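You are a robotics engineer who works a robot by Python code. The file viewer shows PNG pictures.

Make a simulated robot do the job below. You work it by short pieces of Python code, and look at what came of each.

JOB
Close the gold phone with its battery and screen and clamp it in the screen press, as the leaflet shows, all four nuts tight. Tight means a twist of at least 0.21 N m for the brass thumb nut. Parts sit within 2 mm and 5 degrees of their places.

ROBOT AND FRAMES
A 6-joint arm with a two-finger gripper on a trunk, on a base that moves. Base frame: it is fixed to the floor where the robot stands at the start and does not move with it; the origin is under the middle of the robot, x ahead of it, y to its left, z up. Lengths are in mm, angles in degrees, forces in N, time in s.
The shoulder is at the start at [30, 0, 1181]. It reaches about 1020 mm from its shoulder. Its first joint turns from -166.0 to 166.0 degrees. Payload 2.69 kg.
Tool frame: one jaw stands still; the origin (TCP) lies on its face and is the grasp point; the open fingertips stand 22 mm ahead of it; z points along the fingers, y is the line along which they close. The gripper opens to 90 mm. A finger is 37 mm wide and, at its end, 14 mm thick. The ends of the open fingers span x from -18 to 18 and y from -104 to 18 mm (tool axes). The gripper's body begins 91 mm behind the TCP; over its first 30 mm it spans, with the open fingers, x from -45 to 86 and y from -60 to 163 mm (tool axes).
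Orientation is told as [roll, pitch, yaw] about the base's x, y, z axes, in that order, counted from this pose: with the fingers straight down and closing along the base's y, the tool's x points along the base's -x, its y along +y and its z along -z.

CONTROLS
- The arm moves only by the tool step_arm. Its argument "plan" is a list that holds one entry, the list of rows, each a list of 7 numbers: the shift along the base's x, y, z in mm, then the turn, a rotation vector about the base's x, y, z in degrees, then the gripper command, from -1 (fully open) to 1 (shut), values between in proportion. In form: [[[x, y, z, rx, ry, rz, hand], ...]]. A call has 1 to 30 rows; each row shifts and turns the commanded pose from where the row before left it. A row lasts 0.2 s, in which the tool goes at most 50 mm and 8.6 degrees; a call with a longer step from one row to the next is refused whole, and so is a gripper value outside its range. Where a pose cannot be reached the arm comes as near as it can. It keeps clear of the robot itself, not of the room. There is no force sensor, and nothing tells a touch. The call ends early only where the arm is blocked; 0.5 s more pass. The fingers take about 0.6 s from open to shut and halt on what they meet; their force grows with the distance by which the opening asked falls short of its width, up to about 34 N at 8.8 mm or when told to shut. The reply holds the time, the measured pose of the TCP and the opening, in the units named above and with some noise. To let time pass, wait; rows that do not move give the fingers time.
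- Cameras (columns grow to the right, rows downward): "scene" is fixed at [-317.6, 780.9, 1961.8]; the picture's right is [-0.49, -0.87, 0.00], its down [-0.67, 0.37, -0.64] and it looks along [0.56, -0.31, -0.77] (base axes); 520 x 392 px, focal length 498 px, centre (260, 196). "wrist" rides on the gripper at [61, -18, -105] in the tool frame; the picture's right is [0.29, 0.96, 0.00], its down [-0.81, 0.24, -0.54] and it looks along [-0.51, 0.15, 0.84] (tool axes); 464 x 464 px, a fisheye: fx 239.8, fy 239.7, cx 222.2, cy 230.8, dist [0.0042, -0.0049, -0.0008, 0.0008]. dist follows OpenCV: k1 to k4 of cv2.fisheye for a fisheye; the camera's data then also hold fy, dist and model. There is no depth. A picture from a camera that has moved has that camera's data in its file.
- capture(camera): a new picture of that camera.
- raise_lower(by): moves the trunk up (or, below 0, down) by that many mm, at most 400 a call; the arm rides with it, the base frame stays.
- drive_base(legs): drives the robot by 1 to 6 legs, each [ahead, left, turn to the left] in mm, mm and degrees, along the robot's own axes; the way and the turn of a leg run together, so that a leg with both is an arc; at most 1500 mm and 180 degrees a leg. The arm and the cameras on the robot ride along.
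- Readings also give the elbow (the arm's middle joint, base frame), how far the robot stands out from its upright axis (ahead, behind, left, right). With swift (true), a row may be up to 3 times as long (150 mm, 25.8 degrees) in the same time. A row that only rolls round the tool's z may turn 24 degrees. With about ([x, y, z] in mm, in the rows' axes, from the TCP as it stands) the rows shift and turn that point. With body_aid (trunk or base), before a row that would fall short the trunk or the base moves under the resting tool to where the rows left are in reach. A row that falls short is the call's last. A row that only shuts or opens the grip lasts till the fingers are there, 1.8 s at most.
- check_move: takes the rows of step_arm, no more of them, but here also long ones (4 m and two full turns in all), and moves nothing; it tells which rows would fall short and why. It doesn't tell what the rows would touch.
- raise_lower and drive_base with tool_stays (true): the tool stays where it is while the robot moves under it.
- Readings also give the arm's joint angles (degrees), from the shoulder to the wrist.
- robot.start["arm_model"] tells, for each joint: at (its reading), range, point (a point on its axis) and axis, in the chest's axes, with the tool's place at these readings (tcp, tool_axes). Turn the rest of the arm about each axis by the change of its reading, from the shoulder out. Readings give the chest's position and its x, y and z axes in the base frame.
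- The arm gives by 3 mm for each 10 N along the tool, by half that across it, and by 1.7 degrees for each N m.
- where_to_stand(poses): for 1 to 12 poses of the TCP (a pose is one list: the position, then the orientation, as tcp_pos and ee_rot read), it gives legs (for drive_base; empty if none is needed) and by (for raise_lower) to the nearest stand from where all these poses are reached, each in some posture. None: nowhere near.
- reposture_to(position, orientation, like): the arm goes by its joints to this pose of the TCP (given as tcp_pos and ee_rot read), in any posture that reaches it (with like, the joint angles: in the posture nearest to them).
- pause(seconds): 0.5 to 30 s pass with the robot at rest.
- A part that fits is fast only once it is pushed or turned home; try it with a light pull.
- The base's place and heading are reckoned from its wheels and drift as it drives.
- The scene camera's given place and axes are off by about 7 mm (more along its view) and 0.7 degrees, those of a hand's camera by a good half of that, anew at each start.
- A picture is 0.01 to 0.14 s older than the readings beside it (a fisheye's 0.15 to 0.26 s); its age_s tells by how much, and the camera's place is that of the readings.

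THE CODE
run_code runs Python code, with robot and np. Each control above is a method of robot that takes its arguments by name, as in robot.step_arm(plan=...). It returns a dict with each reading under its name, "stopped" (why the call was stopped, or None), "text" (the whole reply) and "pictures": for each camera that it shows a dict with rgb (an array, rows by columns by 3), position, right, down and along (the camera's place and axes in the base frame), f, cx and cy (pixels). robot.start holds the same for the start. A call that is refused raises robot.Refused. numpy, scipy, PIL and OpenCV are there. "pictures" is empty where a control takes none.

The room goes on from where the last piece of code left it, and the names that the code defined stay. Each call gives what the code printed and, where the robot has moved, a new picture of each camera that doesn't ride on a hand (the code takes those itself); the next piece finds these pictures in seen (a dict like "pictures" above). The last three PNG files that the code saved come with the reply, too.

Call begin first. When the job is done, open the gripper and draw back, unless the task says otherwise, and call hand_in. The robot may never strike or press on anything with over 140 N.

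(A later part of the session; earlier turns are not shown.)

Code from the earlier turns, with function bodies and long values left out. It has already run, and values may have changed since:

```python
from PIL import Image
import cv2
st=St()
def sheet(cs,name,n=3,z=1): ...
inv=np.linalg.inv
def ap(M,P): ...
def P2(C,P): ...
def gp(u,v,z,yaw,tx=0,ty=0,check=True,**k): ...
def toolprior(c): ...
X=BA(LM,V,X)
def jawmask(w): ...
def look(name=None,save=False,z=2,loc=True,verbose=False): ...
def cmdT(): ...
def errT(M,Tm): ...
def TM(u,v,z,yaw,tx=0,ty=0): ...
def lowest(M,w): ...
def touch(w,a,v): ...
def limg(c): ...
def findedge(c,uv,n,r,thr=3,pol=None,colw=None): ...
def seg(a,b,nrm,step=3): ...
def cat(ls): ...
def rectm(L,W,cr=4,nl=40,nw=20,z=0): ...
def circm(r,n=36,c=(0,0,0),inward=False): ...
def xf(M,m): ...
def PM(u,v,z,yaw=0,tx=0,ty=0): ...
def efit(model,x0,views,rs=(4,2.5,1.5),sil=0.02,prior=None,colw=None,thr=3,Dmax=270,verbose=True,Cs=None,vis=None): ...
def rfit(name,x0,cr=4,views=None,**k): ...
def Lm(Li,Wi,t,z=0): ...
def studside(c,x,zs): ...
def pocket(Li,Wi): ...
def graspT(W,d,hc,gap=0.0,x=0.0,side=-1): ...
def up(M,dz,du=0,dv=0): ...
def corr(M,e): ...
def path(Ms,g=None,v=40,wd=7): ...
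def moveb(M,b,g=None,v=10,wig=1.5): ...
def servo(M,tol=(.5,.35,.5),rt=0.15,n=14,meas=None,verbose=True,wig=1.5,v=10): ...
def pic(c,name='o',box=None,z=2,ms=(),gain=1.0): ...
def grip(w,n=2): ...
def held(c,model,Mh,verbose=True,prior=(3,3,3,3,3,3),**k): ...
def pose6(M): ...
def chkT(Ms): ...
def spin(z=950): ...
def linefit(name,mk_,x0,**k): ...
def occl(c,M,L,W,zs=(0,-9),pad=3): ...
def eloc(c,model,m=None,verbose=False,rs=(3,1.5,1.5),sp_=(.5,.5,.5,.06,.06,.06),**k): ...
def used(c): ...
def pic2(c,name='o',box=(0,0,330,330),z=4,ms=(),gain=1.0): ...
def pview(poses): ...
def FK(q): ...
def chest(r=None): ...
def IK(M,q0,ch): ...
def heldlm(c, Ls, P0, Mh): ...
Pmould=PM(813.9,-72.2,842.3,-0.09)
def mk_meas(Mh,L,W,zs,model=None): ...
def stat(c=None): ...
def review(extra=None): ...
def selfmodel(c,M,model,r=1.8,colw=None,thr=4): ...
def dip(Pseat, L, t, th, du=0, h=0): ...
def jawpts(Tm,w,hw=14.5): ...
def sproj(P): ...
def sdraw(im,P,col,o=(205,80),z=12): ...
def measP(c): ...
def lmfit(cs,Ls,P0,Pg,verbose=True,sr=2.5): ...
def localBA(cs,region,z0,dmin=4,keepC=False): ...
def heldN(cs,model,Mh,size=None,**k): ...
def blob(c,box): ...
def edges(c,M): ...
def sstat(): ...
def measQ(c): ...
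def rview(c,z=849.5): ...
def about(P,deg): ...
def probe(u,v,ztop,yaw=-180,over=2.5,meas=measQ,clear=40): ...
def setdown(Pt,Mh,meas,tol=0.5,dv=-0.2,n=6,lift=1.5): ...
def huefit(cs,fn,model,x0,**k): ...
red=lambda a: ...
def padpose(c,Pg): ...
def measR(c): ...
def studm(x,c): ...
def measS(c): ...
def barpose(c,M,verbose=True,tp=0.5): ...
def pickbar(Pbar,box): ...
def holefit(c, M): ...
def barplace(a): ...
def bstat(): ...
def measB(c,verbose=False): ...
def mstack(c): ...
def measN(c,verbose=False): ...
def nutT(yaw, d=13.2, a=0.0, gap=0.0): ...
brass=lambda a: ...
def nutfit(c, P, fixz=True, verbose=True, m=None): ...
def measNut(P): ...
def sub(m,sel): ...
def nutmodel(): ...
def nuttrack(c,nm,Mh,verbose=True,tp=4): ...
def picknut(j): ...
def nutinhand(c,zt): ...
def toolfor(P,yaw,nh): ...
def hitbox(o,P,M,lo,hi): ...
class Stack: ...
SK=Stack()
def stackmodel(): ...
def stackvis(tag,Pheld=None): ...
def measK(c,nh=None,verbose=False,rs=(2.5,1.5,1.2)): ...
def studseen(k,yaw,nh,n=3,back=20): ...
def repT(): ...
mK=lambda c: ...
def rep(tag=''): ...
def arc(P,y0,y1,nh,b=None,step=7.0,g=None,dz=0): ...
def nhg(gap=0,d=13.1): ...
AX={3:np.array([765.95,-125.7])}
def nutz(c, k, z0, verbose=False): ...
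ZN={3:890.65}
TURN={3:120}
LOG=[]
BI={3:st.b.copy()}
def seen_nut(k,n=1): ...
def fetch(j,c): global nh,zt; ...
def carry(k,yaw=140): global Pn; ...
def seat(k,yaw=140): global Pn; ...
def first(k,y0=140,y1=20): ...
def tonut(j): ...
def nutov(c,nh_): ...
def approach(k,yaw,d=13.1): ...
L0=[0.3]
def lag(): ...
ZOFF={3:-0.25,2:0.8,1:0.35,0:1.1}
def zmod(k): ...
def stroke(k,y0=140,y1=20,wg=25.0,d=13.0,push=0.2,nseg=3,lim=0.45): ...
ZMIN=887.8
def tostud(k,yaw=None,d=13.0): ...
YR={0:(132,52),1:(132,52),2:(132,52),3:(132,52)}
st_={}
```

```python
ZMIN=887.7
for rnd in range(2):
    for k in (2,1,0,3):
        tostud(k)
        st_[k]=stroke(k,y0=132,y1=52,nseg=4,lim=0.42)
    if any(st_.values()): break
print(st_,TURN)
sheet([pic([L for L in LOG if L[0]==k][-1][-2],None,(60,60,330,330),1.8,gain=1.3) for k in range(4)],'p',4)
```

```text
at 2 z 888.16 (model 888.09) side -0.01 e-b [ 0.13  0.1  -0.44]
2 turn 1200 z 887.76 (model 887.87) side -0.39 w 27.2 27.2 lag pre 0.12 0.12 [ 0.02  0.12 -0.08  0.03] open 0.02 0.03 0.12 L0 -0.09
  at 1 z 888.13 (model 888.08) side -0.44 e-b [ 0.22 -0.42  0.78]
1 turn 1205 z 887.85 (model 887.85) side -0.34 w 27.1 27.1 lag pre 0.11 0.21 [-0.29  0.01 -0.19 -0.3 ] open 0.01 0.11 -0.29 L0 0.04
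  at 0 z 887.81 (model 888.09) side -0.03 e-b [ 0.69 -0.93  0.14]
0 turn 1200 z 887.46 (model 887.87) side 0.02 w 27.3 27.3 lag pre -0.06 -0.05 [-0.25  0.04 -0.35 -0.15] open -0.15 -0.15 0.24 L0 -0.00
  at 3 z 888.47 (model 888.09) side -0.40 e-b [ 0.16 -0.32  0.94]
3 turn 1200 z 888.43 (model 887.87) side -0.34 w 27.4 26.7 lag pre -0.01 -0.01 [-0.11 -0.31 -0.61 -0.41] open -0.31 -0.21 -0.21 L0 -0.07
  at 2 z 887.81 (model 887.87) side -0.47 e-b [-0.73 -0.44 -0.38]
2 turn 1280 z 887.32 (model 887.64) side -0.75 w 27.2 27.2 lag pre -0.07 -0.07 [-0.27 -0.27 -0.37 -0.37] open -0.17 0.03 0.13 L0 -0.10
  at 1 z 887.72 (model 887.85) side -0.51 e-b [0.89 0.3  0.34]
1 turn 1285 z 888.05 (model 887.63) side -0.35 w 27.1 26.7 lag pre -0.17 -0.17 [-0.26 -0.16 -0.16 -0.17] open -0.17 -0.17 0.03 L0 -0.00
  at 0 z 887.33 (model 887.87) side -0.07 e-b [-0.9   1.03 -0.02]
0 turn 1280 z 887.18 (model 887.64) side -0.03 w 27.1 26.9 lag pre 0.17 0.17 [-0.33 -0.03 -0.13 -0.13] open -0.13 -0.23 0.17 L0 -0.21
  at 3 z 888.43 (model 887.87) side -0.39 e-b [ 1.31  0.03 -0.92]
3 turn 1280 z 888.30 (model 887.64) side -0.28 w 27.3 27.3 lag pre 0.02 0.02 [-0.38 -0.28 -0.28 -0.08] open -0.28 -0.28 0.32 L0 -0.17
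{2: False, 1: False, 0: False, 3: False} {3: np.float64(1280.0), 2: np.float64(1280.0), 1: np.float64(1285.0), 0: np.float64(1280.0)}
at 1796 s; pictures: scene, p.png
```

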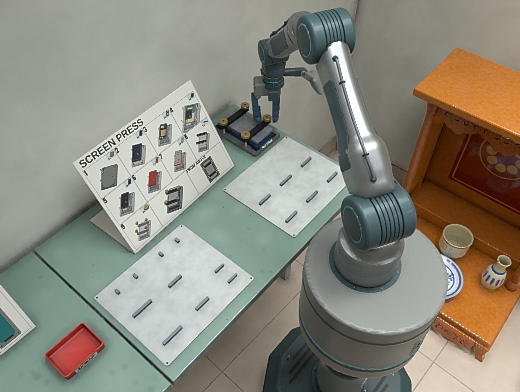

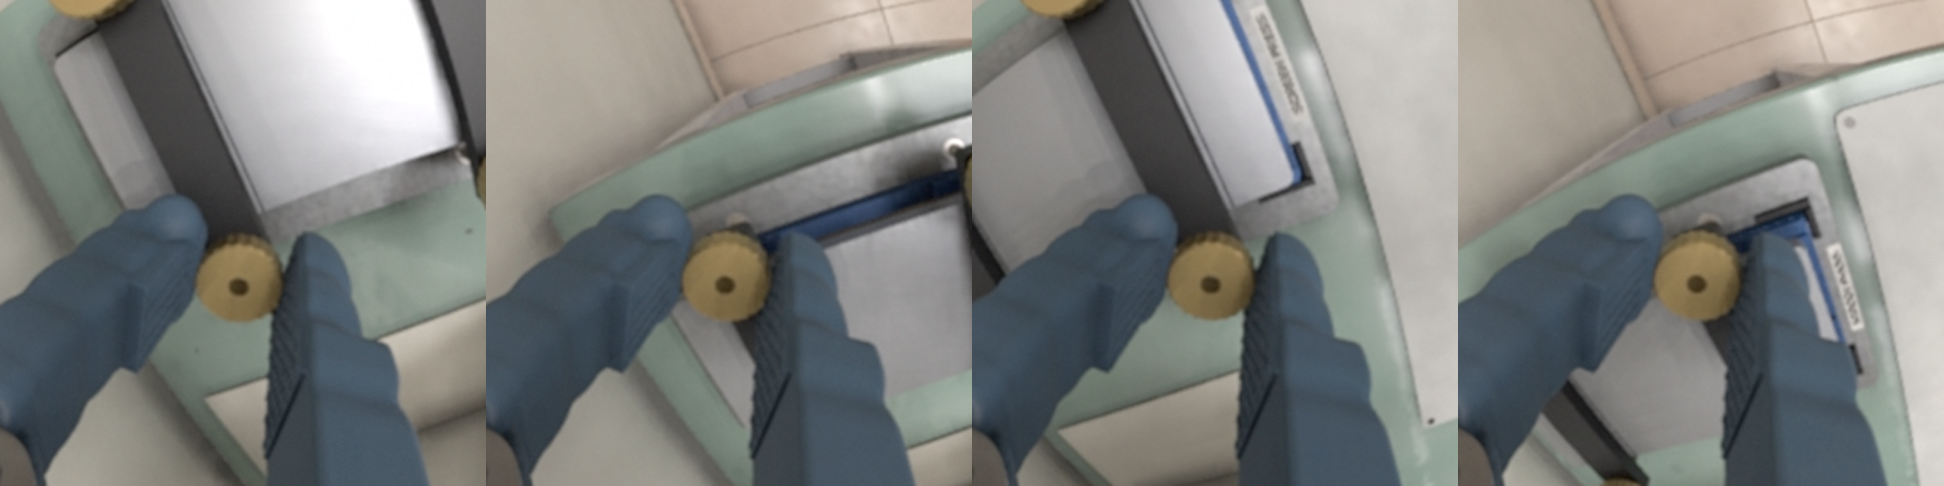

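```python
from scipy.ndimage import map_coordinates
def nutc(c,zt_=8.4):
    return nutinhand(c,zt_)
def unwrap(c,n_,mode='side'):
    th=np.radians(np.arange(-180,180,0.5)); Tt=c['C']@inv(X)
    if mode=='side':
        hs=np.arange(-2,12,0.25); Pp=np.stack(np.broadcast_arrays(n_[0]+13.5*np.cos(th)[None],n_[1]+13.5*np.sin(th)[None],n_[2]+hs[:,None]),-1)
    else:
        rs=np.arange(10,16,0.1); Pp=np.stack(np.broadcast_arrays(n_[0]+rs[:,None]*np.cos(th)[None],n_[1]+rs[:,None]*np.sin(th)[None],n_[2]+0*rs[:,None]),-1)
    uv=P2(c['C'],ap(Tt,Pp.reshape(-1,3))).reshape(*Pp.shape[:2],2)
    return np.stack([map_coordinates(c['rgb'][...,i].astype(float),[uv[...,1],uv[...,0]],order=3) for i in range(3)],-1)
ims=[];z=[]
for k in range(4):
    L=[L for L in LOG if L[0]==k][-1]
    for cc in (L[-2],L[-1]):
        try:
            g=cc is L[-2]
            n_=nutc(cc) if g else ap(inv(cc['T']),nutfit(cc,np.r_[AX[k],L[2]],verbose=False))
            a=np.vstack([unwrap(cc,n_),unwrap(cc,n_,'top')]); ims.append(cv2.resize(np.clip(255*(np.clip(a,0,255)/255)**.7,0,255).astype(np.uint8),None,fx=2.5,fy=1.5))
        except Exception as e: print(e)
        z.append(pic(cc,None,(160,170,230,245),6,gain=1.4))
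Image.fromarray(np.vstack(ims)).save('u.png'); sheet(z,'p',4)
```

```text
at 1796 s; pictures: u.png, p.png
```

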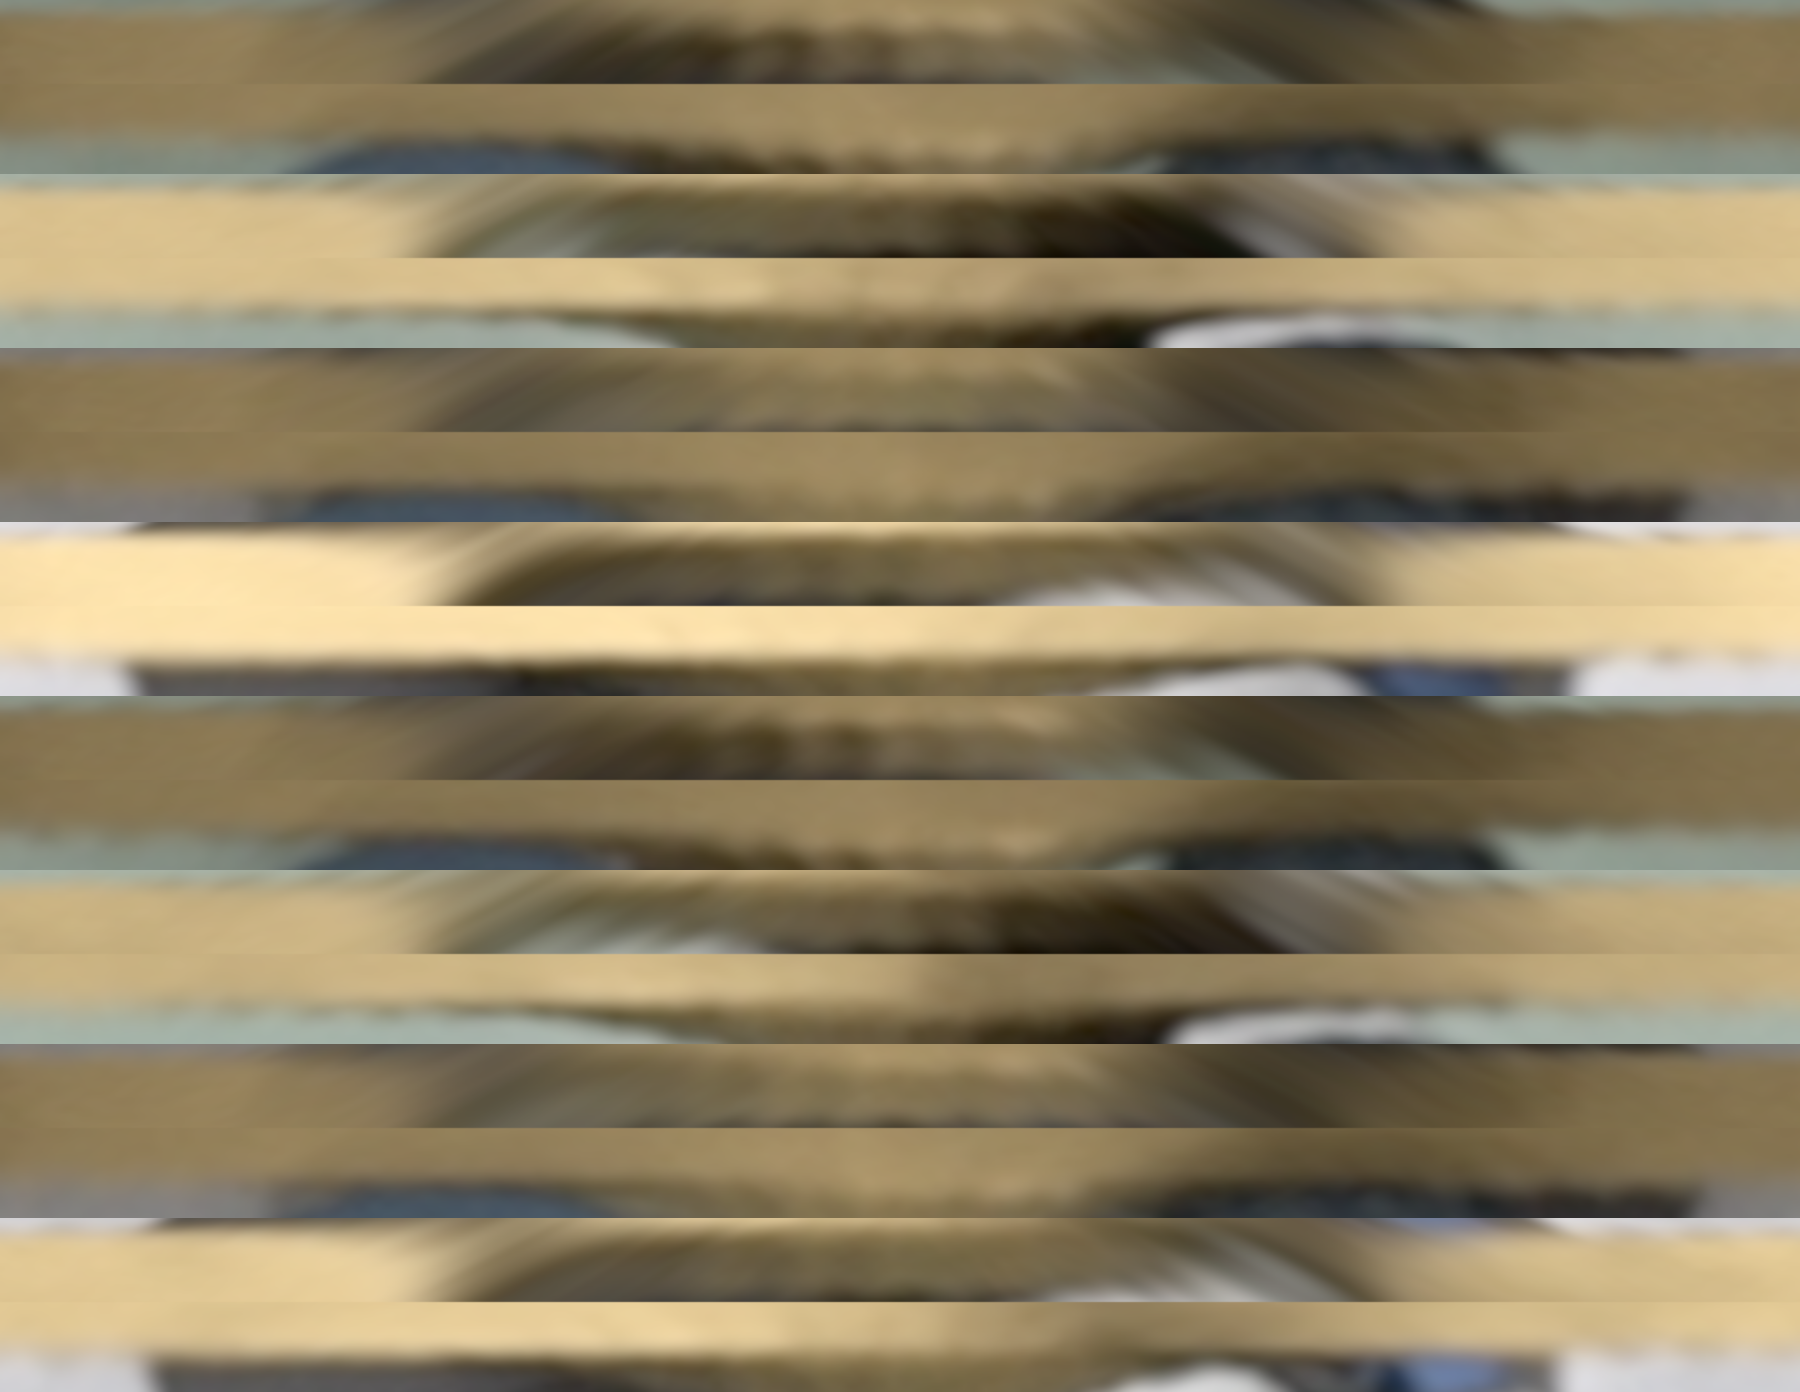

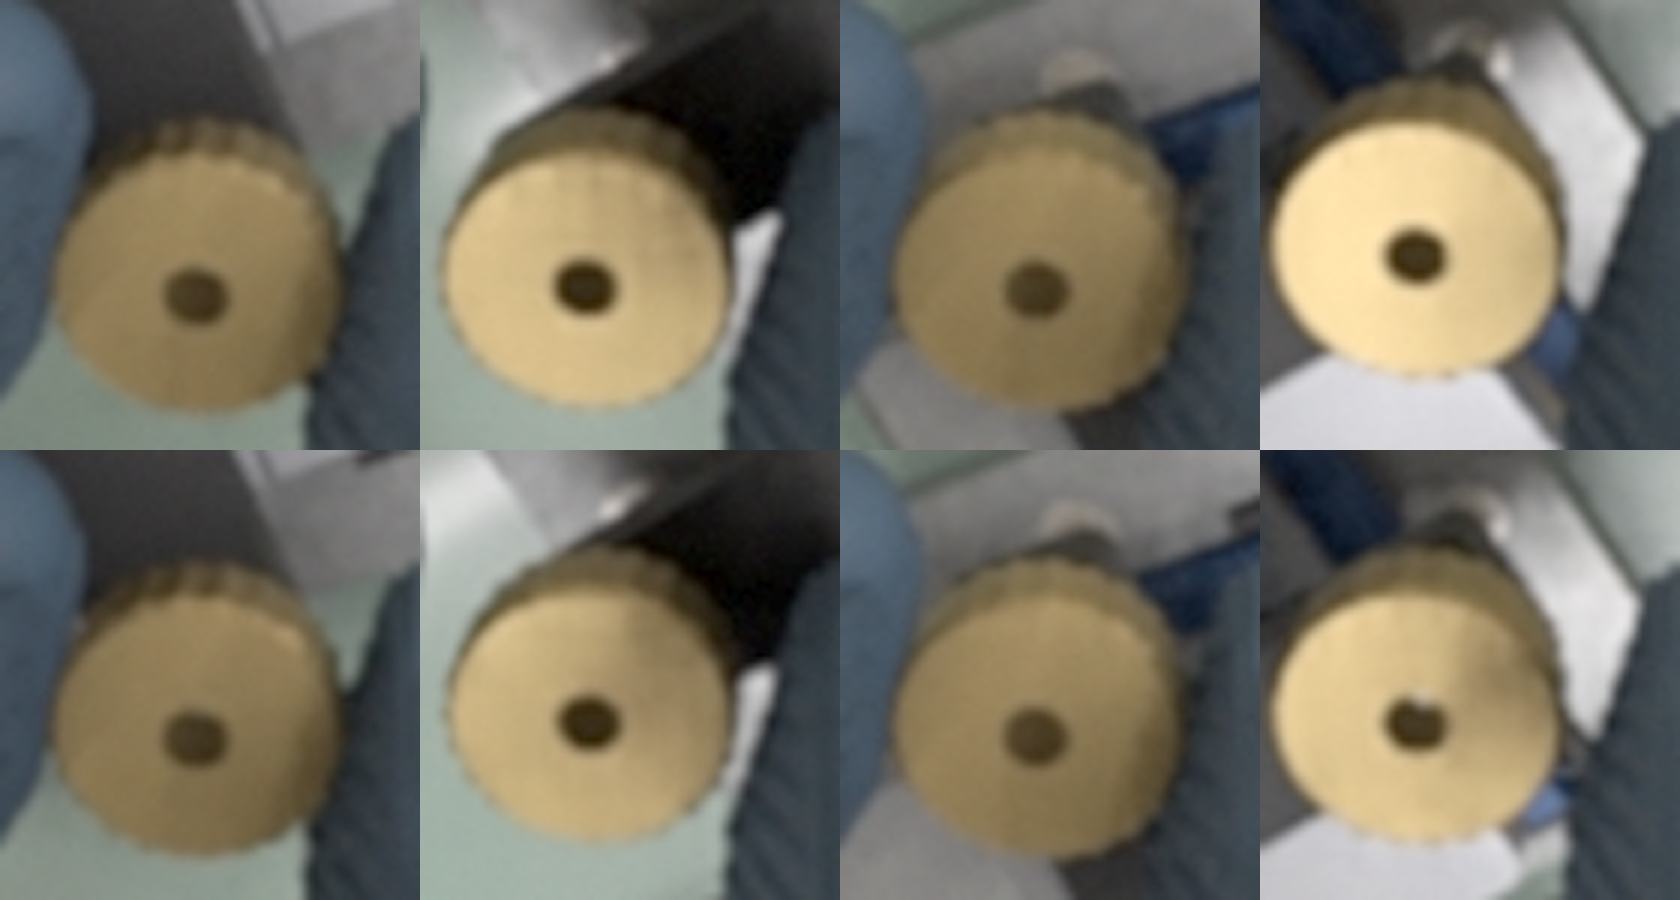

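```python
def knurl(c,Pt,ms=(24,)):
    # phase of the knurl in the table frame, from the scallop of the top rim
    th=np.radians(np.arange(0,360,1.0)); rs=np.arange(11,16.01,0.1)
    Pp=np.stack(np.broadcast_arrays(Pt[0]+rs[:,None]*np.cos(th)[None],Pt[1]+rs[:,None]*np.sin(th)[None],Pt[2]+0*rs[:,None]),-1)
    uv=P2(c['C'],Pp.reshape(-1,3)).reshape(*Pp.shape[:2],2)
    I=np.stack([map_coordinates(c['rgb'][...,i].astype(float),[uv[...,1],uv[...,0]],order=3) for i in range(3)],-1)
    from scipy.ndimage import gaussian_filter1d as gf
    S=gf(I,8,axis=1,mode='wrap'); G=np.gradient(S,0.1,axis=0); R=I-S
    w=np.exp(-((rs-13.4)/1.0)**2)[:,None,None]
    num=-(R*G*w).sum((0,2)); den=(G*G*w).sum((0,2)); dr=num/(den+0.3*np.median(den))
    dr=np.clip(dr,-.3,.3)
    return np.array([(dr*np.exp(1j*m*th)).mean()*2 for m in ms])
ms=np.arange(16,40); A=[]
for L in LOG:
    cc=L[-1]; q=nutfit(cc,np.r_[AX[L[0]],L[2]],verbose=False); A.append(knurl(cc,q,ms))
A=np.array(A); print(dict(zip(ms,np.abs(A).mean(0).round(3))))
m=ms[np.abs(A).mean(0).argmax()]; per=360/m
for k in range(4):
    print(k,[(int(L[1]),round(float((np.degrees(np.angle(a[m-16]))/m+L[1])%per),1)) for L,a in zip(LOG,A) if L[0]==k])
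```

```text
{np.int64(16): np.float64(0.013), np.int64(17): np.float64(0.012), np.int64(18): np.float64(0.01), np.int64(19): np.float64(0.013), np.int64(20): np.float64(0.013), np.int64(21): np.float64(0.014), np.int64(22): np.float64(0.013), np.int64(23): np.float64(0.013), np.int64(24): np.float64(0.013), np.int64(25): np.float64(0.011), np.int64(26): np.float64(0.009), np.int64(27): np.float64(0.011), np.int64(28): np.float64(0.008), np.int64(29): np.float64(0.007), np.int64(30): np.float64(0.008), np.int64(31): np.float64(0.006), np.int64(32): np.float64(0.006), np.int64(33): np.float64(0.005), np.int64(34): np.float64(0.005), np.int64(35): np.float64(0.006), np.int64(36): np.float64(0.004), np.int64(37): np.float64(0.004), np.int64(38): np.float64(0.004), np.int64(39): np.float64(0.003)}
0 [(80, 17.0), (160, 0.4), (240, 15.8), (320, 9.7), (400, 10.9), (480, 3.2), (560, 16.5), (640, 15.9), (720, 17.1), (800, 0.5), (880, 4.8), (960, 15.2), (1040, 5.5), (1120, 6.4), (1200, 3.4), (1280, 14.4)]
1 [(110, 11.3), (220, 1.5), (330, 6.6), (440, 16.5), (550, 4.1), (660, 12.7), (770, 0.7), (880, 11.6), (965, 9.1), (1045, 4.7), (1125, 16.1), (1205, 11.5), (1285, 4.9)]
2 [(120, 5.4), (240, 3.4), (360, 15.1), (480, 12.5), (600, 13.3), (720, 3.7), (840, 3.8), (960, 14.0), (1040, 4.0), (1120, 5.0), (1200, 4.4), (1280, 14.2)]
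3 [(240, 10.7), (360, 11.4), (480, 11.2), (600, 16.9), (720, 14.0), (840, 1.6), (960, 16.1), (1040, 15.8), (1120, 7.0), (1200, 5.1), (1280, 11.0)]
at 1796 s; pictures: none, as the robot has not moved
```

```python
from scipy.ndimage import gaussian_filter1d as gf
def polar(c,Pt,rs=np.arange(9,20,0.2)):
    th=np.radians(np.arange(0,360,0.5)); 
    Pp=np.stack(np.broadcast_arrays(Pt[0]+rs[:,None]*np.cos(th)[None],Pt[1]+rs[:,None]*np.sin(th)[None],Pt[2]+0*rs[:,None]),-1)
    uv=P2(c['C'],Pp.reshape(-1,3)).reshape(*Pp.shape[:2],2)
    return np.stack([map_coordinates(c['rgb'][...,i].astype(float),[uv[...,1],uv[...,0]],order=3) for i in range(3)],-1)
ims=[]
for k in range(4):
    for L in [L for L in LOG if L[0]==k][-1:]:
        for cc in (L[-2],L[-1]):
            q=ap(cc['T'],nutc(cc)) if cc is L[-2] else nutfit(cc,np.r_[AX[k],L[2]],verbose=False)
            I=polar(cc,q); R=gf(I,3,axis=1,mode='wrap')-gf(I,12,axis=1,mode='wrap')
            ims.append(cv2.resize(np.clip(128+R*25,0,255).astype(np.uint8),None,fx=2.5,fy=2.5))
Image.fromarray(np.vstack(ims)).save('u.png')
```

```text
at 1796 s; pictures: u.png
```

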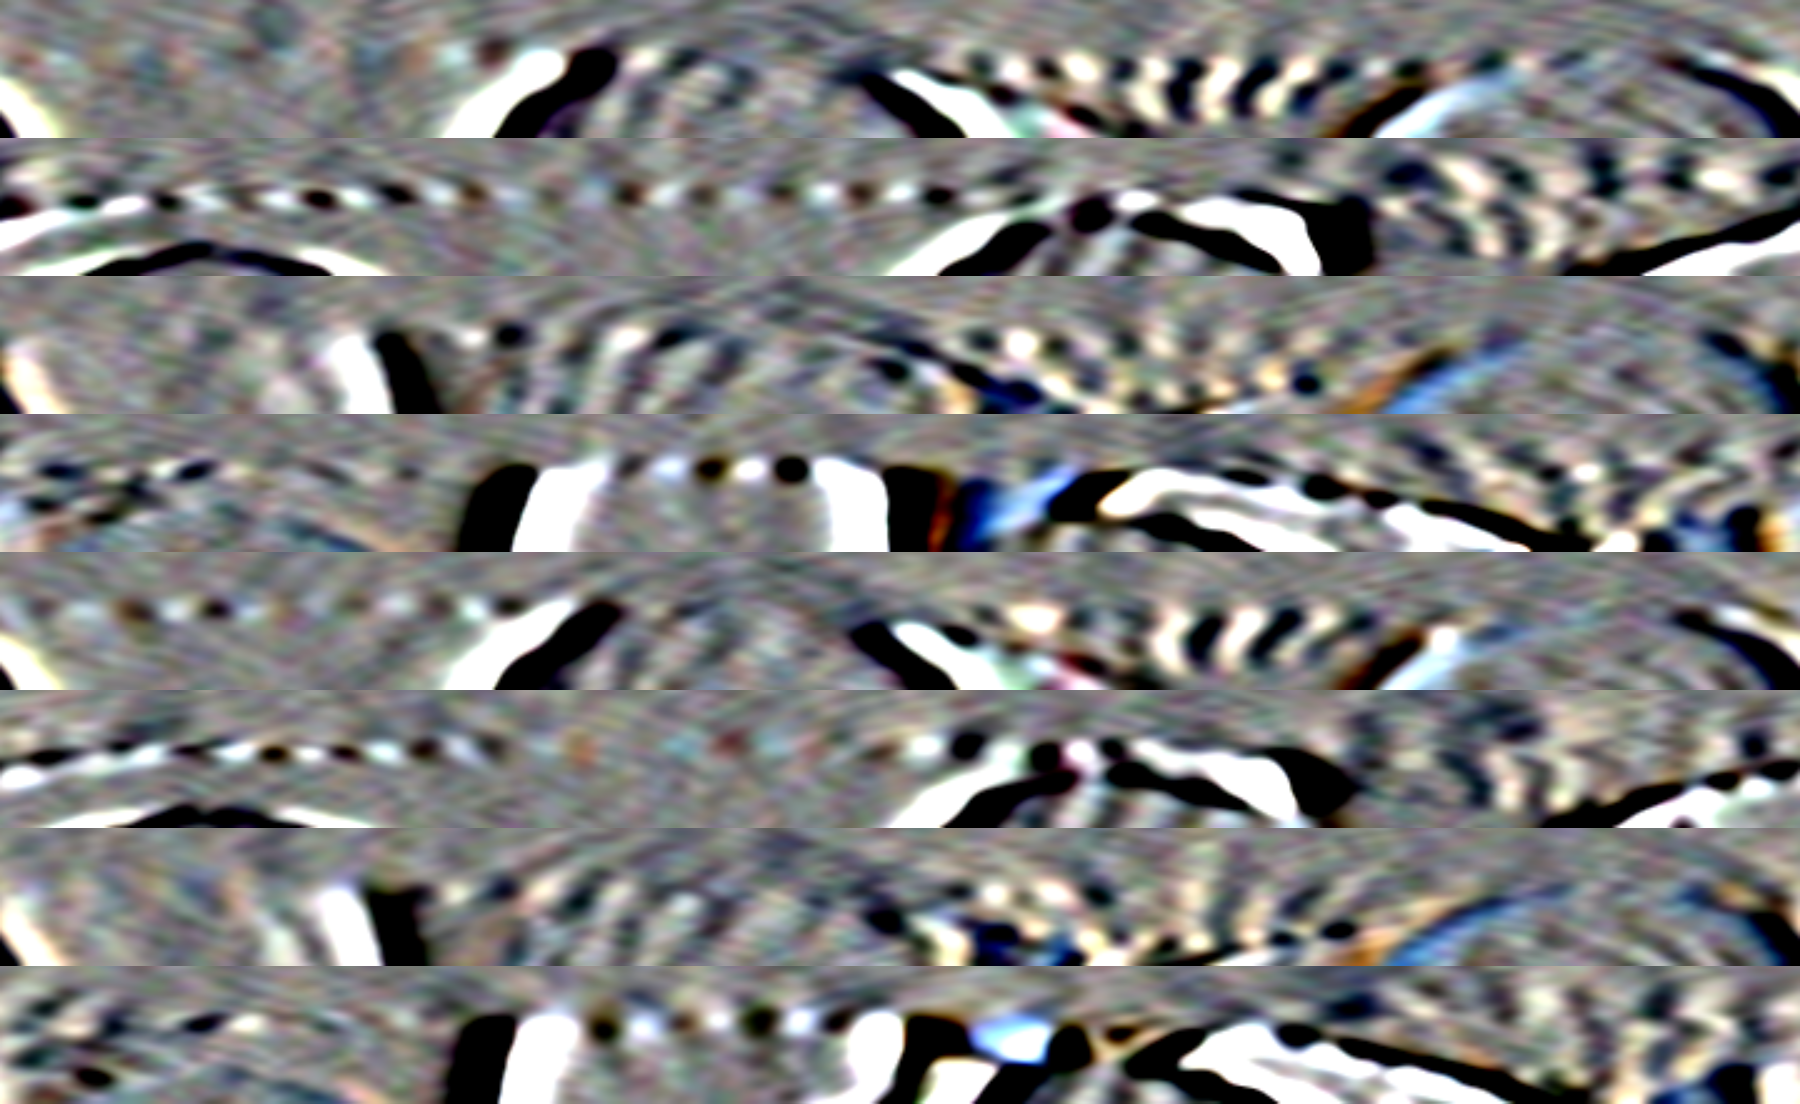

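```python
def knurl(c,Pt,ms=(24,),half=75):
    rs=np.arange(11.5,15.5,0.2); I=polar(c,Pt,rs); th=np.radians(np.arange(0,360,0.5))
    S=gf(I,12,axis=1,mode='wrap'); R=gf(I,2,axis=1,mode='wrap')-S; G=np.gradient(S,0.2,axis=0)
    w=np.exp(-((rs-13.6)/1.0)**2)[:,None,None]
    num=-(R*G*w).sum((0,2)); den=(G*G*w).sum((0,2)); dr=num/(den+100)
    # clean where the background has no angular structure
    bg=np.abs(gf(I[-3:].mean(0),6,axis=0,order=1,mode='wrap')).sum(-1); ok=gf((bg<0.6).astype(float),6,mode='wrap')**3
    a0=np.arctan2(*(Pt[:2]-c['C'][:2,3])[::-1]); da=np.angle(np.exp(1j*(th-a0)))
    W=ok*(np.abs(da)<np.radians(half))*den/(den+300); dr=np.clip(dr,-.4,.4); dr=dr-(dr*W).sum()/W.sum()
    return np.array([(dr*W*np.exp(1j*m*th)).sum()/W.sum()*2 for m in ms])
ms=np.arange(16,34); A=[]
for L in LOG:
    cc=L[-1]; q=nutfit(cc,np.r_[AX[L[0]],L[2]],verbose=False); A.append(knurl(cc,q,ms))
A=np.array(A); print([(int(a),float(b)) for a,b in zip(ms,np.abs(A).mean(0).round(3))])
for m in (24,):
  per=360/m
  for k in range(4):
    print(k,[(int(L[1]),round(float((np.degrees(np.angle(a[m-16]))/m+L[1])%per),1),round(float(abs(a[m-16])),2)) for L,a in zip(LOG,A) if L[0]==k])
```

```text
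[(16, 0.022), (17, 0.024), (18, 0.029), (19, 0.031), (20, 0.03), (21, 0.038), (22, 0.051), (23, 0.057), (24, 0.052), (25, 0.039), (26, 0.029), (27, 0.028), (28, 0.027), (29, 0.024), (30, 0.02), (31, 0.019), (32, 0.018), (33, 0.017)]
0 [(80, 5.5, 0.04), (160, 3.7, 0.04), (240, 10.1, 0.02), (320, 11.9, 0.05), (400, 14.4, 0.04), (480, 14.2, 0.03), (560, 13.7, 0.03), (640, 3.6, 0.04), (720, 3.6, 0.04), (800, 0.8, 0.05), (880, 8.1, 0.05), (960, 3.2, 0.05), (1040, 2.9, 0.04), (1120, 8.3, 0.05), (1200, 11.5, 0.05), (1280, 2.3, 0.06)]
1 [(110, 10.0, 0.08), (220, 2.3, 0.09), (330, 3.1, 0.07), (440, 11.8, 0.09), (550, 13.0, 0.1), (660, 6.2, 0.05), (770, 6.8, 0.06), (880, 2.2, 0.07), (965, 3.0, 0.12), (1045, 6.7, 0.07), (1125, 8.4, 0.07), (1205, 10.7, 0.06), (1285, 2.7, 0.09)]
2 [(120, 14.9, 0.03), (240, 13.4, 0.04), (360, 10.8, 0.03), (480, 11.9, 0.05), (600, 12.9, 0.04), (720, 14.6, 0.02), (840, 12.3, 0.06), (960, 13.1, 0.04), (1040, 10.5, 0.02), (1120, 4.7, 0.03), (1200, 4.6, 0.03), (1280, 0.8, 0.06)]
3 [(240, 0.9, 0.03), (360, 13.3, 0.04), (480, 13.3, 0.06), (600, 13.9, 0.04), (720, 0.4, 0.07), (840, 0.9, 0.02), (960, 1.8, 0.07), (1040, 11.8, 0.07), (1120, 11.5, 0.06), (1200, 5.2, 0.03), (1280, 6.2, 0.04)]
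at 1796 s; pictures: none, as the robot has not moved
```

```python
cols=[]
for k in (0,1):
    ims=[]
    for L in [L for L in LOG if L[0]==k][-13:]:
        cc=L[-1]; q=nutfit(cc,np.r_[AX[k],L[2]],verbose=False)
        I=polar(cc,q,np.arange(12,15.6,0.2)); R=gf(I,3,axis=1,mode='wrap')-gf(I,12,axis=1,mode='wrap')
        im=cv2.resize(np.clip(128+R*25,0,255).astype(np.uint8),None,fx=2.5,fy=2.2); cv2.putText(im,str(int(L[1])),(1050,25),0,0.7,(255,0,0),2); ims.append(im)
    cols.append(np.vstack(ims))
Image.fromarray(np.vstack(cols)).save('u.png')
```

```text
at 1796 s; pictures: u.png
```

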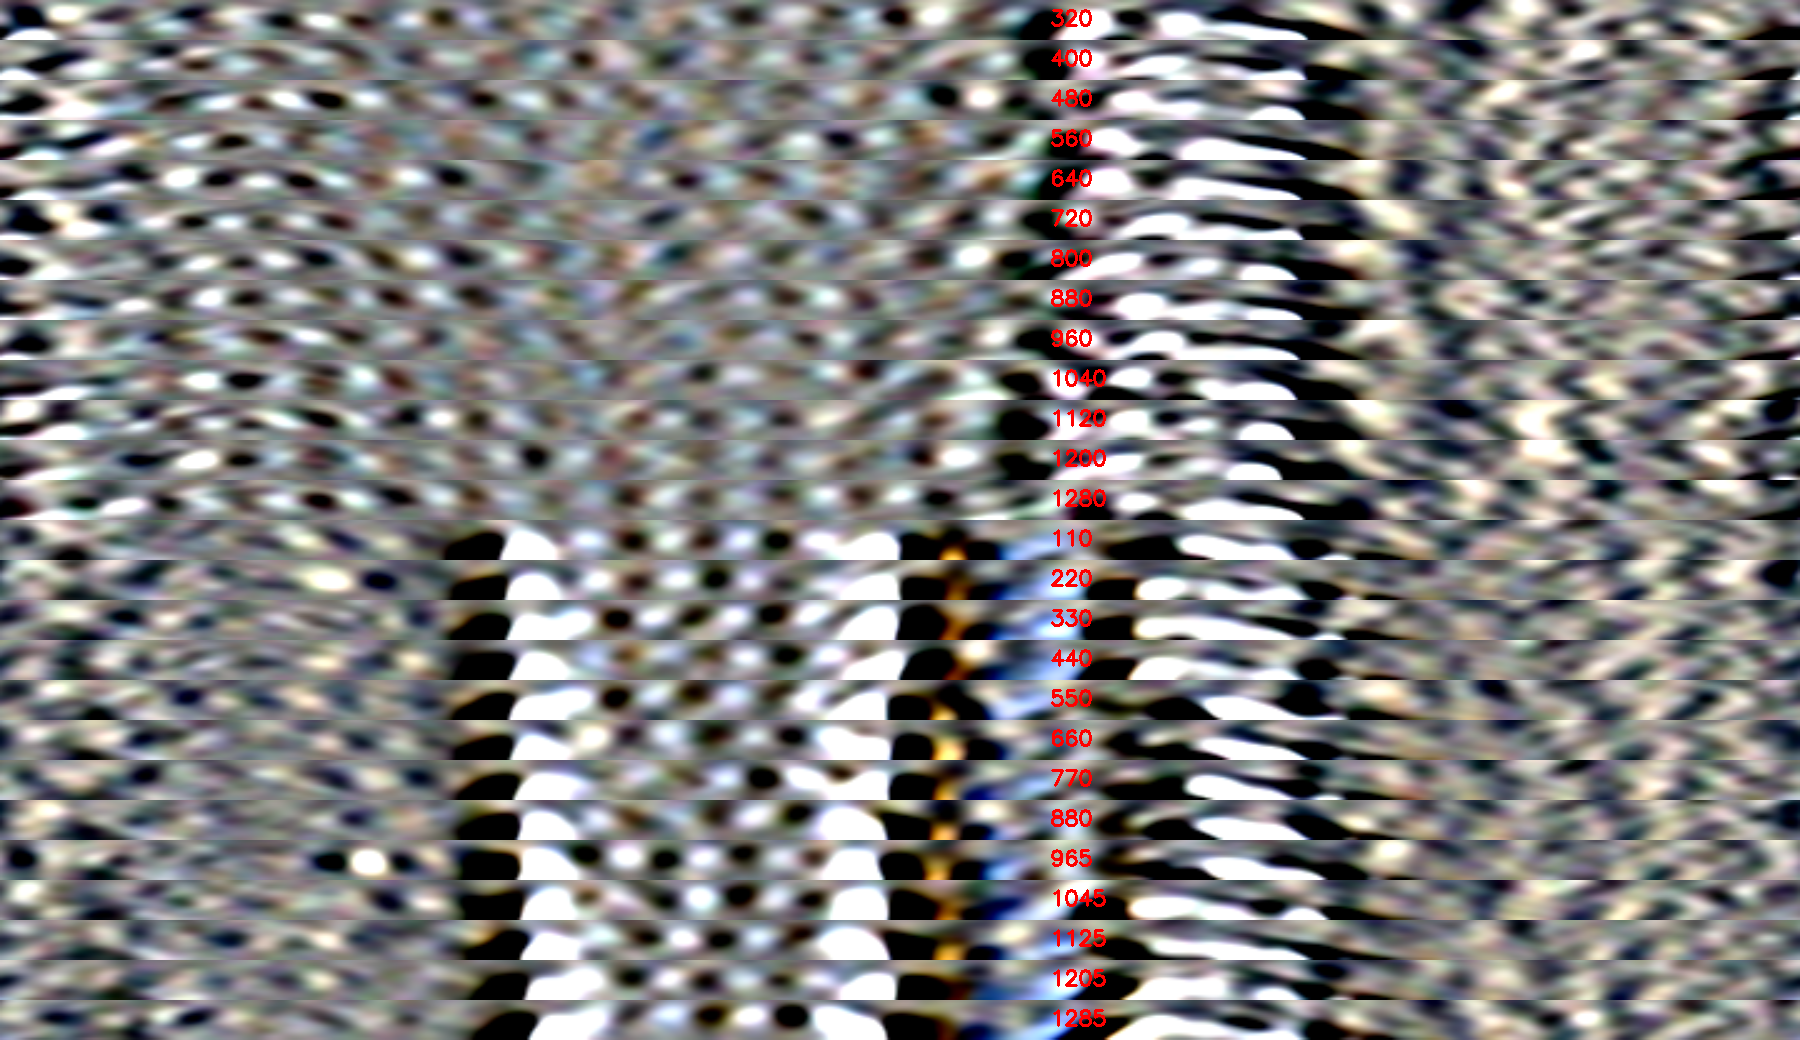

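```python
path([up(cmdT(),30)],v=10)
V=[]
for (u,v,z,yaw) in [(800,-60,935,90),(790,-85,935,130),(810,-50,935,55)]:
    gp(u,v,z,yaw); c=look(verbose=True); V.append(c)
    print('locate-prior',errT(c['T'],toolprior(c)))
sheet([pic(c,None,(20,0,400,330),1.7,[stackmodel()[0]],gain=1.3) for c in V],'p',3)
```

```text
  loc: none
locate-prior [ 0.  0.  0.  0. -0. -0.]
  loc: none
locate-prior [ 0.  0.  0.  0.  0. -0.]
  loc: none
locate-prior [ 0. -0.  0. -0. -0. -0.]
at 1805 s; pictures: scene, p.png
```

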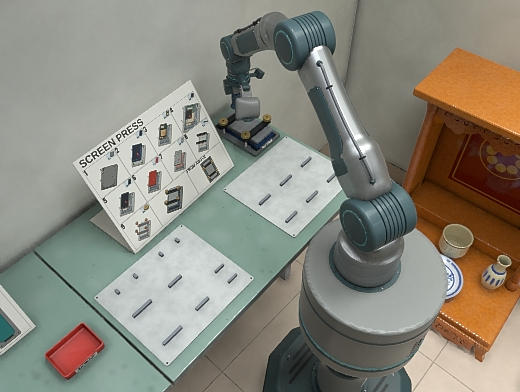

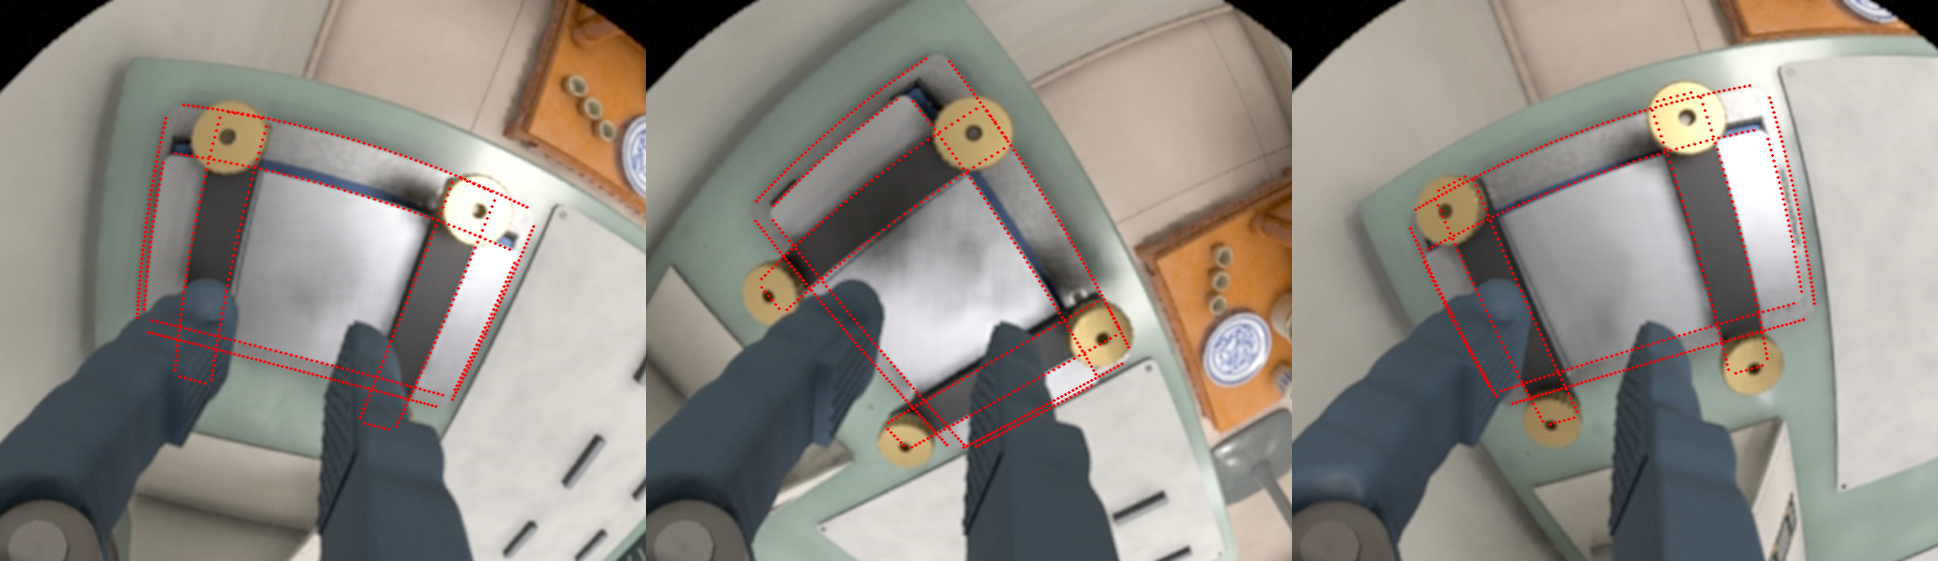

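```python
def pressloc(c,verbose=False):
    m,tag=stackmodel(); m=sub(m,tag==0); tg=np.zeros(len(m[0]),int); c['C']=toolprior(c)@X
    o=c['C'][:3,3]; d=o-m[0]; face=(d*m[2]).sum(1)/np.linalg.norm(d,axis=1)
    ok=stackvis(tg)(c,m[0],None)&((face<0.05)|(face>0.15))
    return eloc(c,sub(m,ok),None,verbose,rs=(2,1.5,1.2),sil=1)
def partfit(V,i,verbose=True,freez=False):
    m,tag=stackmodel(); m=sub(m,tag==i); tg=np.full(len(m[0]),i); cen=m[0].mean(0); vis=stackvis(tg)
    f=lambda x: xf(up(about(cen,x[2]),x[3],x[0],x[1]),m)
    x=efit(f,np.zeros(4),V,rs=(2.5,1.5,1.2),sil=0.05,prior=(3,3,3,1 if freez else .01),vis=vis,verbose=False)
    if verbose: print(['press','plate','bar0','bar1'][i],cen.round(1),'d',x,'n',len(efit.e),'sd',efit.sd)
    return x
def nutstri(V):
    for k in range(4):
        A=np.zeros((3,3));b=np.zeros(3);n=0
        for c in V:
            P=np.r_[AX[k],887.8]; uv=P2(c['C'],P)
            if not(8<uv[0]<455 and 8<uv[1]<455) or not jawmask(c['w'])[int(uv[1]),int(uv[0])]: continue
            try: q=nutfit(c,P,verbose=False)
            except Exception: continue
            o=c['C'][:3,3]; r=(q-o)/np.linalg.norm(q-o); Q=np.eye(3)-np.outer(r,r); A+=Q;b+=Q@o;n+=1
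        if n>1: print('nut',k,np.linalg.solve(A,b),'views',n,'sd',np.sqrt(np.diag(np.linalg.inv(A)))*0.2)
for (u,v,z,yaw) in [(760,-40,935,90),(850,-80,935,110),(780,-20,935,130),(800,-110,935,60),(760,-100,935,130)]:
    gp(u,v,z,yaw); V.append(look(loc=False))
for c in V: pressloc(c,True)
for i in range(4): partfit(V,i)
for i in range(1,4): partfit(V,i,freez=True)
nutstri(V)
```

```text
eloc d [ 0.33 -0.17 -1.18  0.01  0.01  0.06] n 78 mad 0.12 sd [0.08 0.11 0.12 0.04 0.04 0.03]
  eloc d [-0.17 -0.07  0.23 -0.   -0.   -0.01] n 74 mad 0.09 sd [0.1  0.09 0.21 0.04 0.04 0.03]
  eloc d [ 1.07 -0.52 -0.22 -0.    0.04  0.  ] n 97 mad 0.14 sd [0.09 0.09 0.11 0.04 0.04 0.03]
  eloc d [ 0.47 -0.09 -0.24  0.01  0.    0.02] n 75 mad 0.15 sd [0.09 0.11 0.19 0.04 0.04 0.03]
  eloc d [-0.34 -0.25  0.35  0.01 -0.    0.  ] n 74 mad 0.10 sd [0.08 0.08 0.2  0.04 0.04 0.03]
  eloc d [ 0.75  0.56  0.31 -0.    0.03  0.  ] n 87 mad 0.11 sd [0.09 0.1  0.11 0.04 0.04 0.03]
  eloc d [ 0.07 -0.06  0.02 -0.01  0.01  0.09] n 97 mad 0.10 sd [0.07 0.14 0.31 0.04 0.04 0.03]
  eloc d [-1.15  0.78  0.67 -0.01 -0.06  0.04] n 93 mad 0.20 sd [0.09 0.09 0.12 0.04 0.04 0.03]
press [813.8 -72.7 834.2] d [ 0.01  0.    0.03 -0.  ] n 630 sd [0.02 0.01 0.02 0.01]
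plate [813.5 -73.2 863.3] d [-0.76 -0.38  0.44  0.  ] n 564 sd [0.02 0.02 0.02 0.01]
bar0 [862.1 -72.6 872.7] d [ 0.44  0.05 -0.11 -0.  ] n 185 sd [0.03 3.   0.06 0.01]
bar1 [765.9 -72.3 872.7] d [-0.45 -0.16  0.08 -0.01] n 203 sd [0.02 3.   0.06 0.01]
plate [813.5 -73.2 863.3] d [-0.74 -0.4   0.43  0.09] n 566 sd [0.02 0.02 0.02 0.04]
bar0 [862.1 -72.6 872.7] d [ 0.59 -0.1  -0.13 -1.39] n 180 sd [0.04 3.   0.05 0.09]
bar1 [765.9 -72.3 872.7] d [-1.14  0.07  0.4  -2.35] n 191 sd [0.04 3.   0.05 0.12]
nut 0 [862.04 -19.38 887.42] views 6 sd [0.1  0.2  0.28]
nut 1 [ 861.89 -125.83  887.65] views 7 sd [0.1  0.08 0.28]
nut 2 [765.44 -18.29 885.99] views 3 sd [0.19 0.39 0.61]
nut 3 [ 765.6  -125.67  887.63] views 8 sd [0.11 0.07 0.25]
at 1816 s; pictures: scene
```

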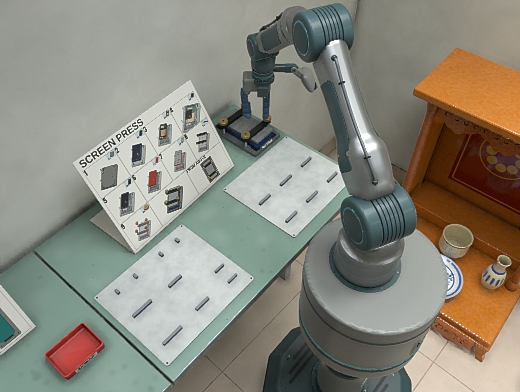

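```python
print(pose6(SK.plate),pose6(Pmould),[pose6(B) for B in SK.bars])
for n,L in enumerate(LOG):
    if L[0] in (0,2) or n>40:
        cs=[x for x in L[5:] if isinstance(x,dict)]
        cs=[dict(x) for x in cs]
        try:
            for c in cs: pressloc(c)
            print(n,L[0],int(L[1]),len(cs),'plate',partfit(cs,1,False)[:3],'bar0',partfit(cs,2,False)[[0,2]],'bar1',partfit(cs,3,False)[[0,2]])
        except Exception as e: print(n,'x')
```

```text
[813.5 -73.2 863.3   0.    0.    0.1] [813.9  -72.2  842.3    0.     0.    -0.09] [array([862.1, -72.6, 872.7,   0. ,   0. , -90.5]), array([765.9 , -72.3 , 872.7 ,   0.  ,   0.  , -90.15])]
4 2 120 1 plate [-0.69 -0.01  0.1 ] bar0 [0.01 0.05] bar1 [ 0.42 -0.16]
5 2 240 1 plate [-0.73  0.06  0.05] bar0 [-0.27 -0.12] bar1 [ 0.24 -0.31]
6 2 360 1 plate [-0.56  0.04  0.04] bar0 [-0.07 -0.05] bar1 [ 0.4  -0.31]
7 2 480 1 plate [-0.91  0.05  0.02] bar0 [-0.3  -0.15] bar1 [ 0.1  -0.22]
8 2 600 1 plate [-0.87 -0.    0.07] bar0 [-0.27  0.04] bar1 [ 0.05 -0.26]
14 0 80 1 plate [-0.48 -0.01  0.08] bar0 [-0.45 -0.34] bar1 [0.16 0.18]
15 0 160 1 plate [0.04 0.12 0.06] bar0 [-0.33 -0.4 ] bar1 [ 0.32 -0.03]
16 0 240 1 plate [-0.6   0.05  0.04] bar0 [-0.45 -0.24] bar1 [ 0.3  -0.25]
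17 0 320 1 plate [-0.67 -0.01  0.02] bar0 [-0.44 -0.18] bar1 [0.34 0.23]
18 0 400 2 plate [ 0.75  0.09 -0.01] bar0 [-0.4  -0.46] bar1 [0.29 0.06]
19 0 480 2 plate [ 0.01  0.03 -0.02] bar0 [-0.1  -0.18] bar1 [0.34 0.19]
20 0 560 2 plate [1.05 0.07 0.  ] bar0 [-0.35 -0.33] bar1 [0.4  0.02]
21 0 640 2 plate [0.87 0.07 0.01] bar0 [-0.39 -0.4 ] bar1 [0.53 0.2 ]
22 0 720 2 plate [-0.11  0.06 -0.04] bar0 [-0.19 -0.12] bar1 [0.22 0.09]
23 0 800 2 plate [0.73 0.09 0.03] bar0 [-0.29 -0.33] bar1 [ 1.15 -1.07]
24 0 880 2 plate [-1.01  0.06 -0.  ] bar0 [-0.14 -0.26] bar1 [0.22 0.11]
25 0 960 2 plate [-1.06  0.05 -0.  ] bar0 [-0.08 -0.05] bar1 [0.24 0.14]
33 2 720 2 plate [-0.87  0.08 -0.09] bar0 [-0.19 -0.14] bar1 [ 0.34 -0.01]
34 2 840 2 plate [-0.78  0.09 -0.06] bar0 [-0.14 -0.24] bar1 [0.43 0.03]
35 2 960 2 plate [-1.06  0.11 -0.01] bar0 [-0.33 -0.25] bar1 [0.23 0.22]
36 2 1040 2 plate [-0.87  0.08 -0.  ] bar0 [-0.15  0.44] bar1 [0.4  0.15]
38 0 1040 2 plate [-0.79  0.04 -0.02] bar0 [-0.06 -0.19] bar1 [0.37 0.15]
40 2 1120 2 plate [-1.12  0.06 -0.16] bar0 [-1.35 -1.89] bar1 [-0.17  0.01]
41 1 1125 2 plate [-0.42  0.13 -0.18] bar0 [-0.21 -0.14] bar1 [ 0.27 -0.32]
42 0 1120 2 plate [-1.2   0.02 -0.07] bar0 [-0.21 -0.29] bar1 [0.09 0.05]
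43 3 1120 2 plate [-0.38  0.45 -0.08] bar0 [-0.05  0.07] bar1 [ 0.6  -0.38]
44 2 1200 2 plate [-0.99 -0.07  0.13] bar0 [-0.32  0.2 ] bar1 [0.19 0.25]
45 1 1205 2 plate [-0.49 -0.23 -0.13] bar0 [-0.39  0.06] bar1 [ 0.13 -0.09]
46 0 1200 2 plate [ 0.8  -0.13  0.19] bar0 [-0.65  0.07] bar1 [ 1.   -1.55]
47 3 1200 2 plate [-0.5   0.16  0.27] bar0 [-0.43  0.38] bar1 [ 0.68 -0.74]
48 2 1280 2 plate [-1.28 -0.07  0.25] bar0 [-0.48  0.71] bar1 [-0.04  0.44]
49 1 1285 2 plate [-0.73  0.16 -0.59] bar0 [-0.47  0.28] bar1 [0.16 0.14]
50 0 1280 2 plate [-1.03 -0.16  0.27] bar0 [-0.19 -0.06] bar1 [-0.15  0.5 ]
51 3 1280 2 plate [-0.29 -1.07  0.38] bar0 [-0.04 -0.04] bar1 [0.55 0.75]
at 1816 s; pictures: none, as the robot has not moved
```

```python
def ortho(c,z,u0=705,u1=925,v0=-145,v1=0,s=4):
    us=np.arange(u1,u0,-1/s); vs=np.arange(v1,v0,-1/s); Pp=np.stack(np.broadcast_arrays(us[:,None],vs[None],z),-1)
    uv=P2(c['C'],Pp.reshape(-1,3)).reshape(len(us),len(vs),2).astype(np.float32)
    im=cv2.remap(c['rgb'],uv[...,0],uv[...,1],cv2.INTER_CUBIC); im=(255*(im/255.)**.8).astype(np.uint8)
    for q in rectm(163.9,82.2,0,40,20)[0]:
        cv2.circle(im,(int(round((v1-(q[1]-72.7))*s*16)),int(round((u1-(q[0]+813.9))*s*16))),16,(255,0,0),-1,cv2.LINE_AA,4)
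    return im
sheet([ortho(V[i],863.3) for i in (1,2,4)],'p',3)
sheet([ortho(V[i],863.3) for i in (3,5,6)],'q',3)
```

```text
at 1816 s; pictures: p.png, q.png
```

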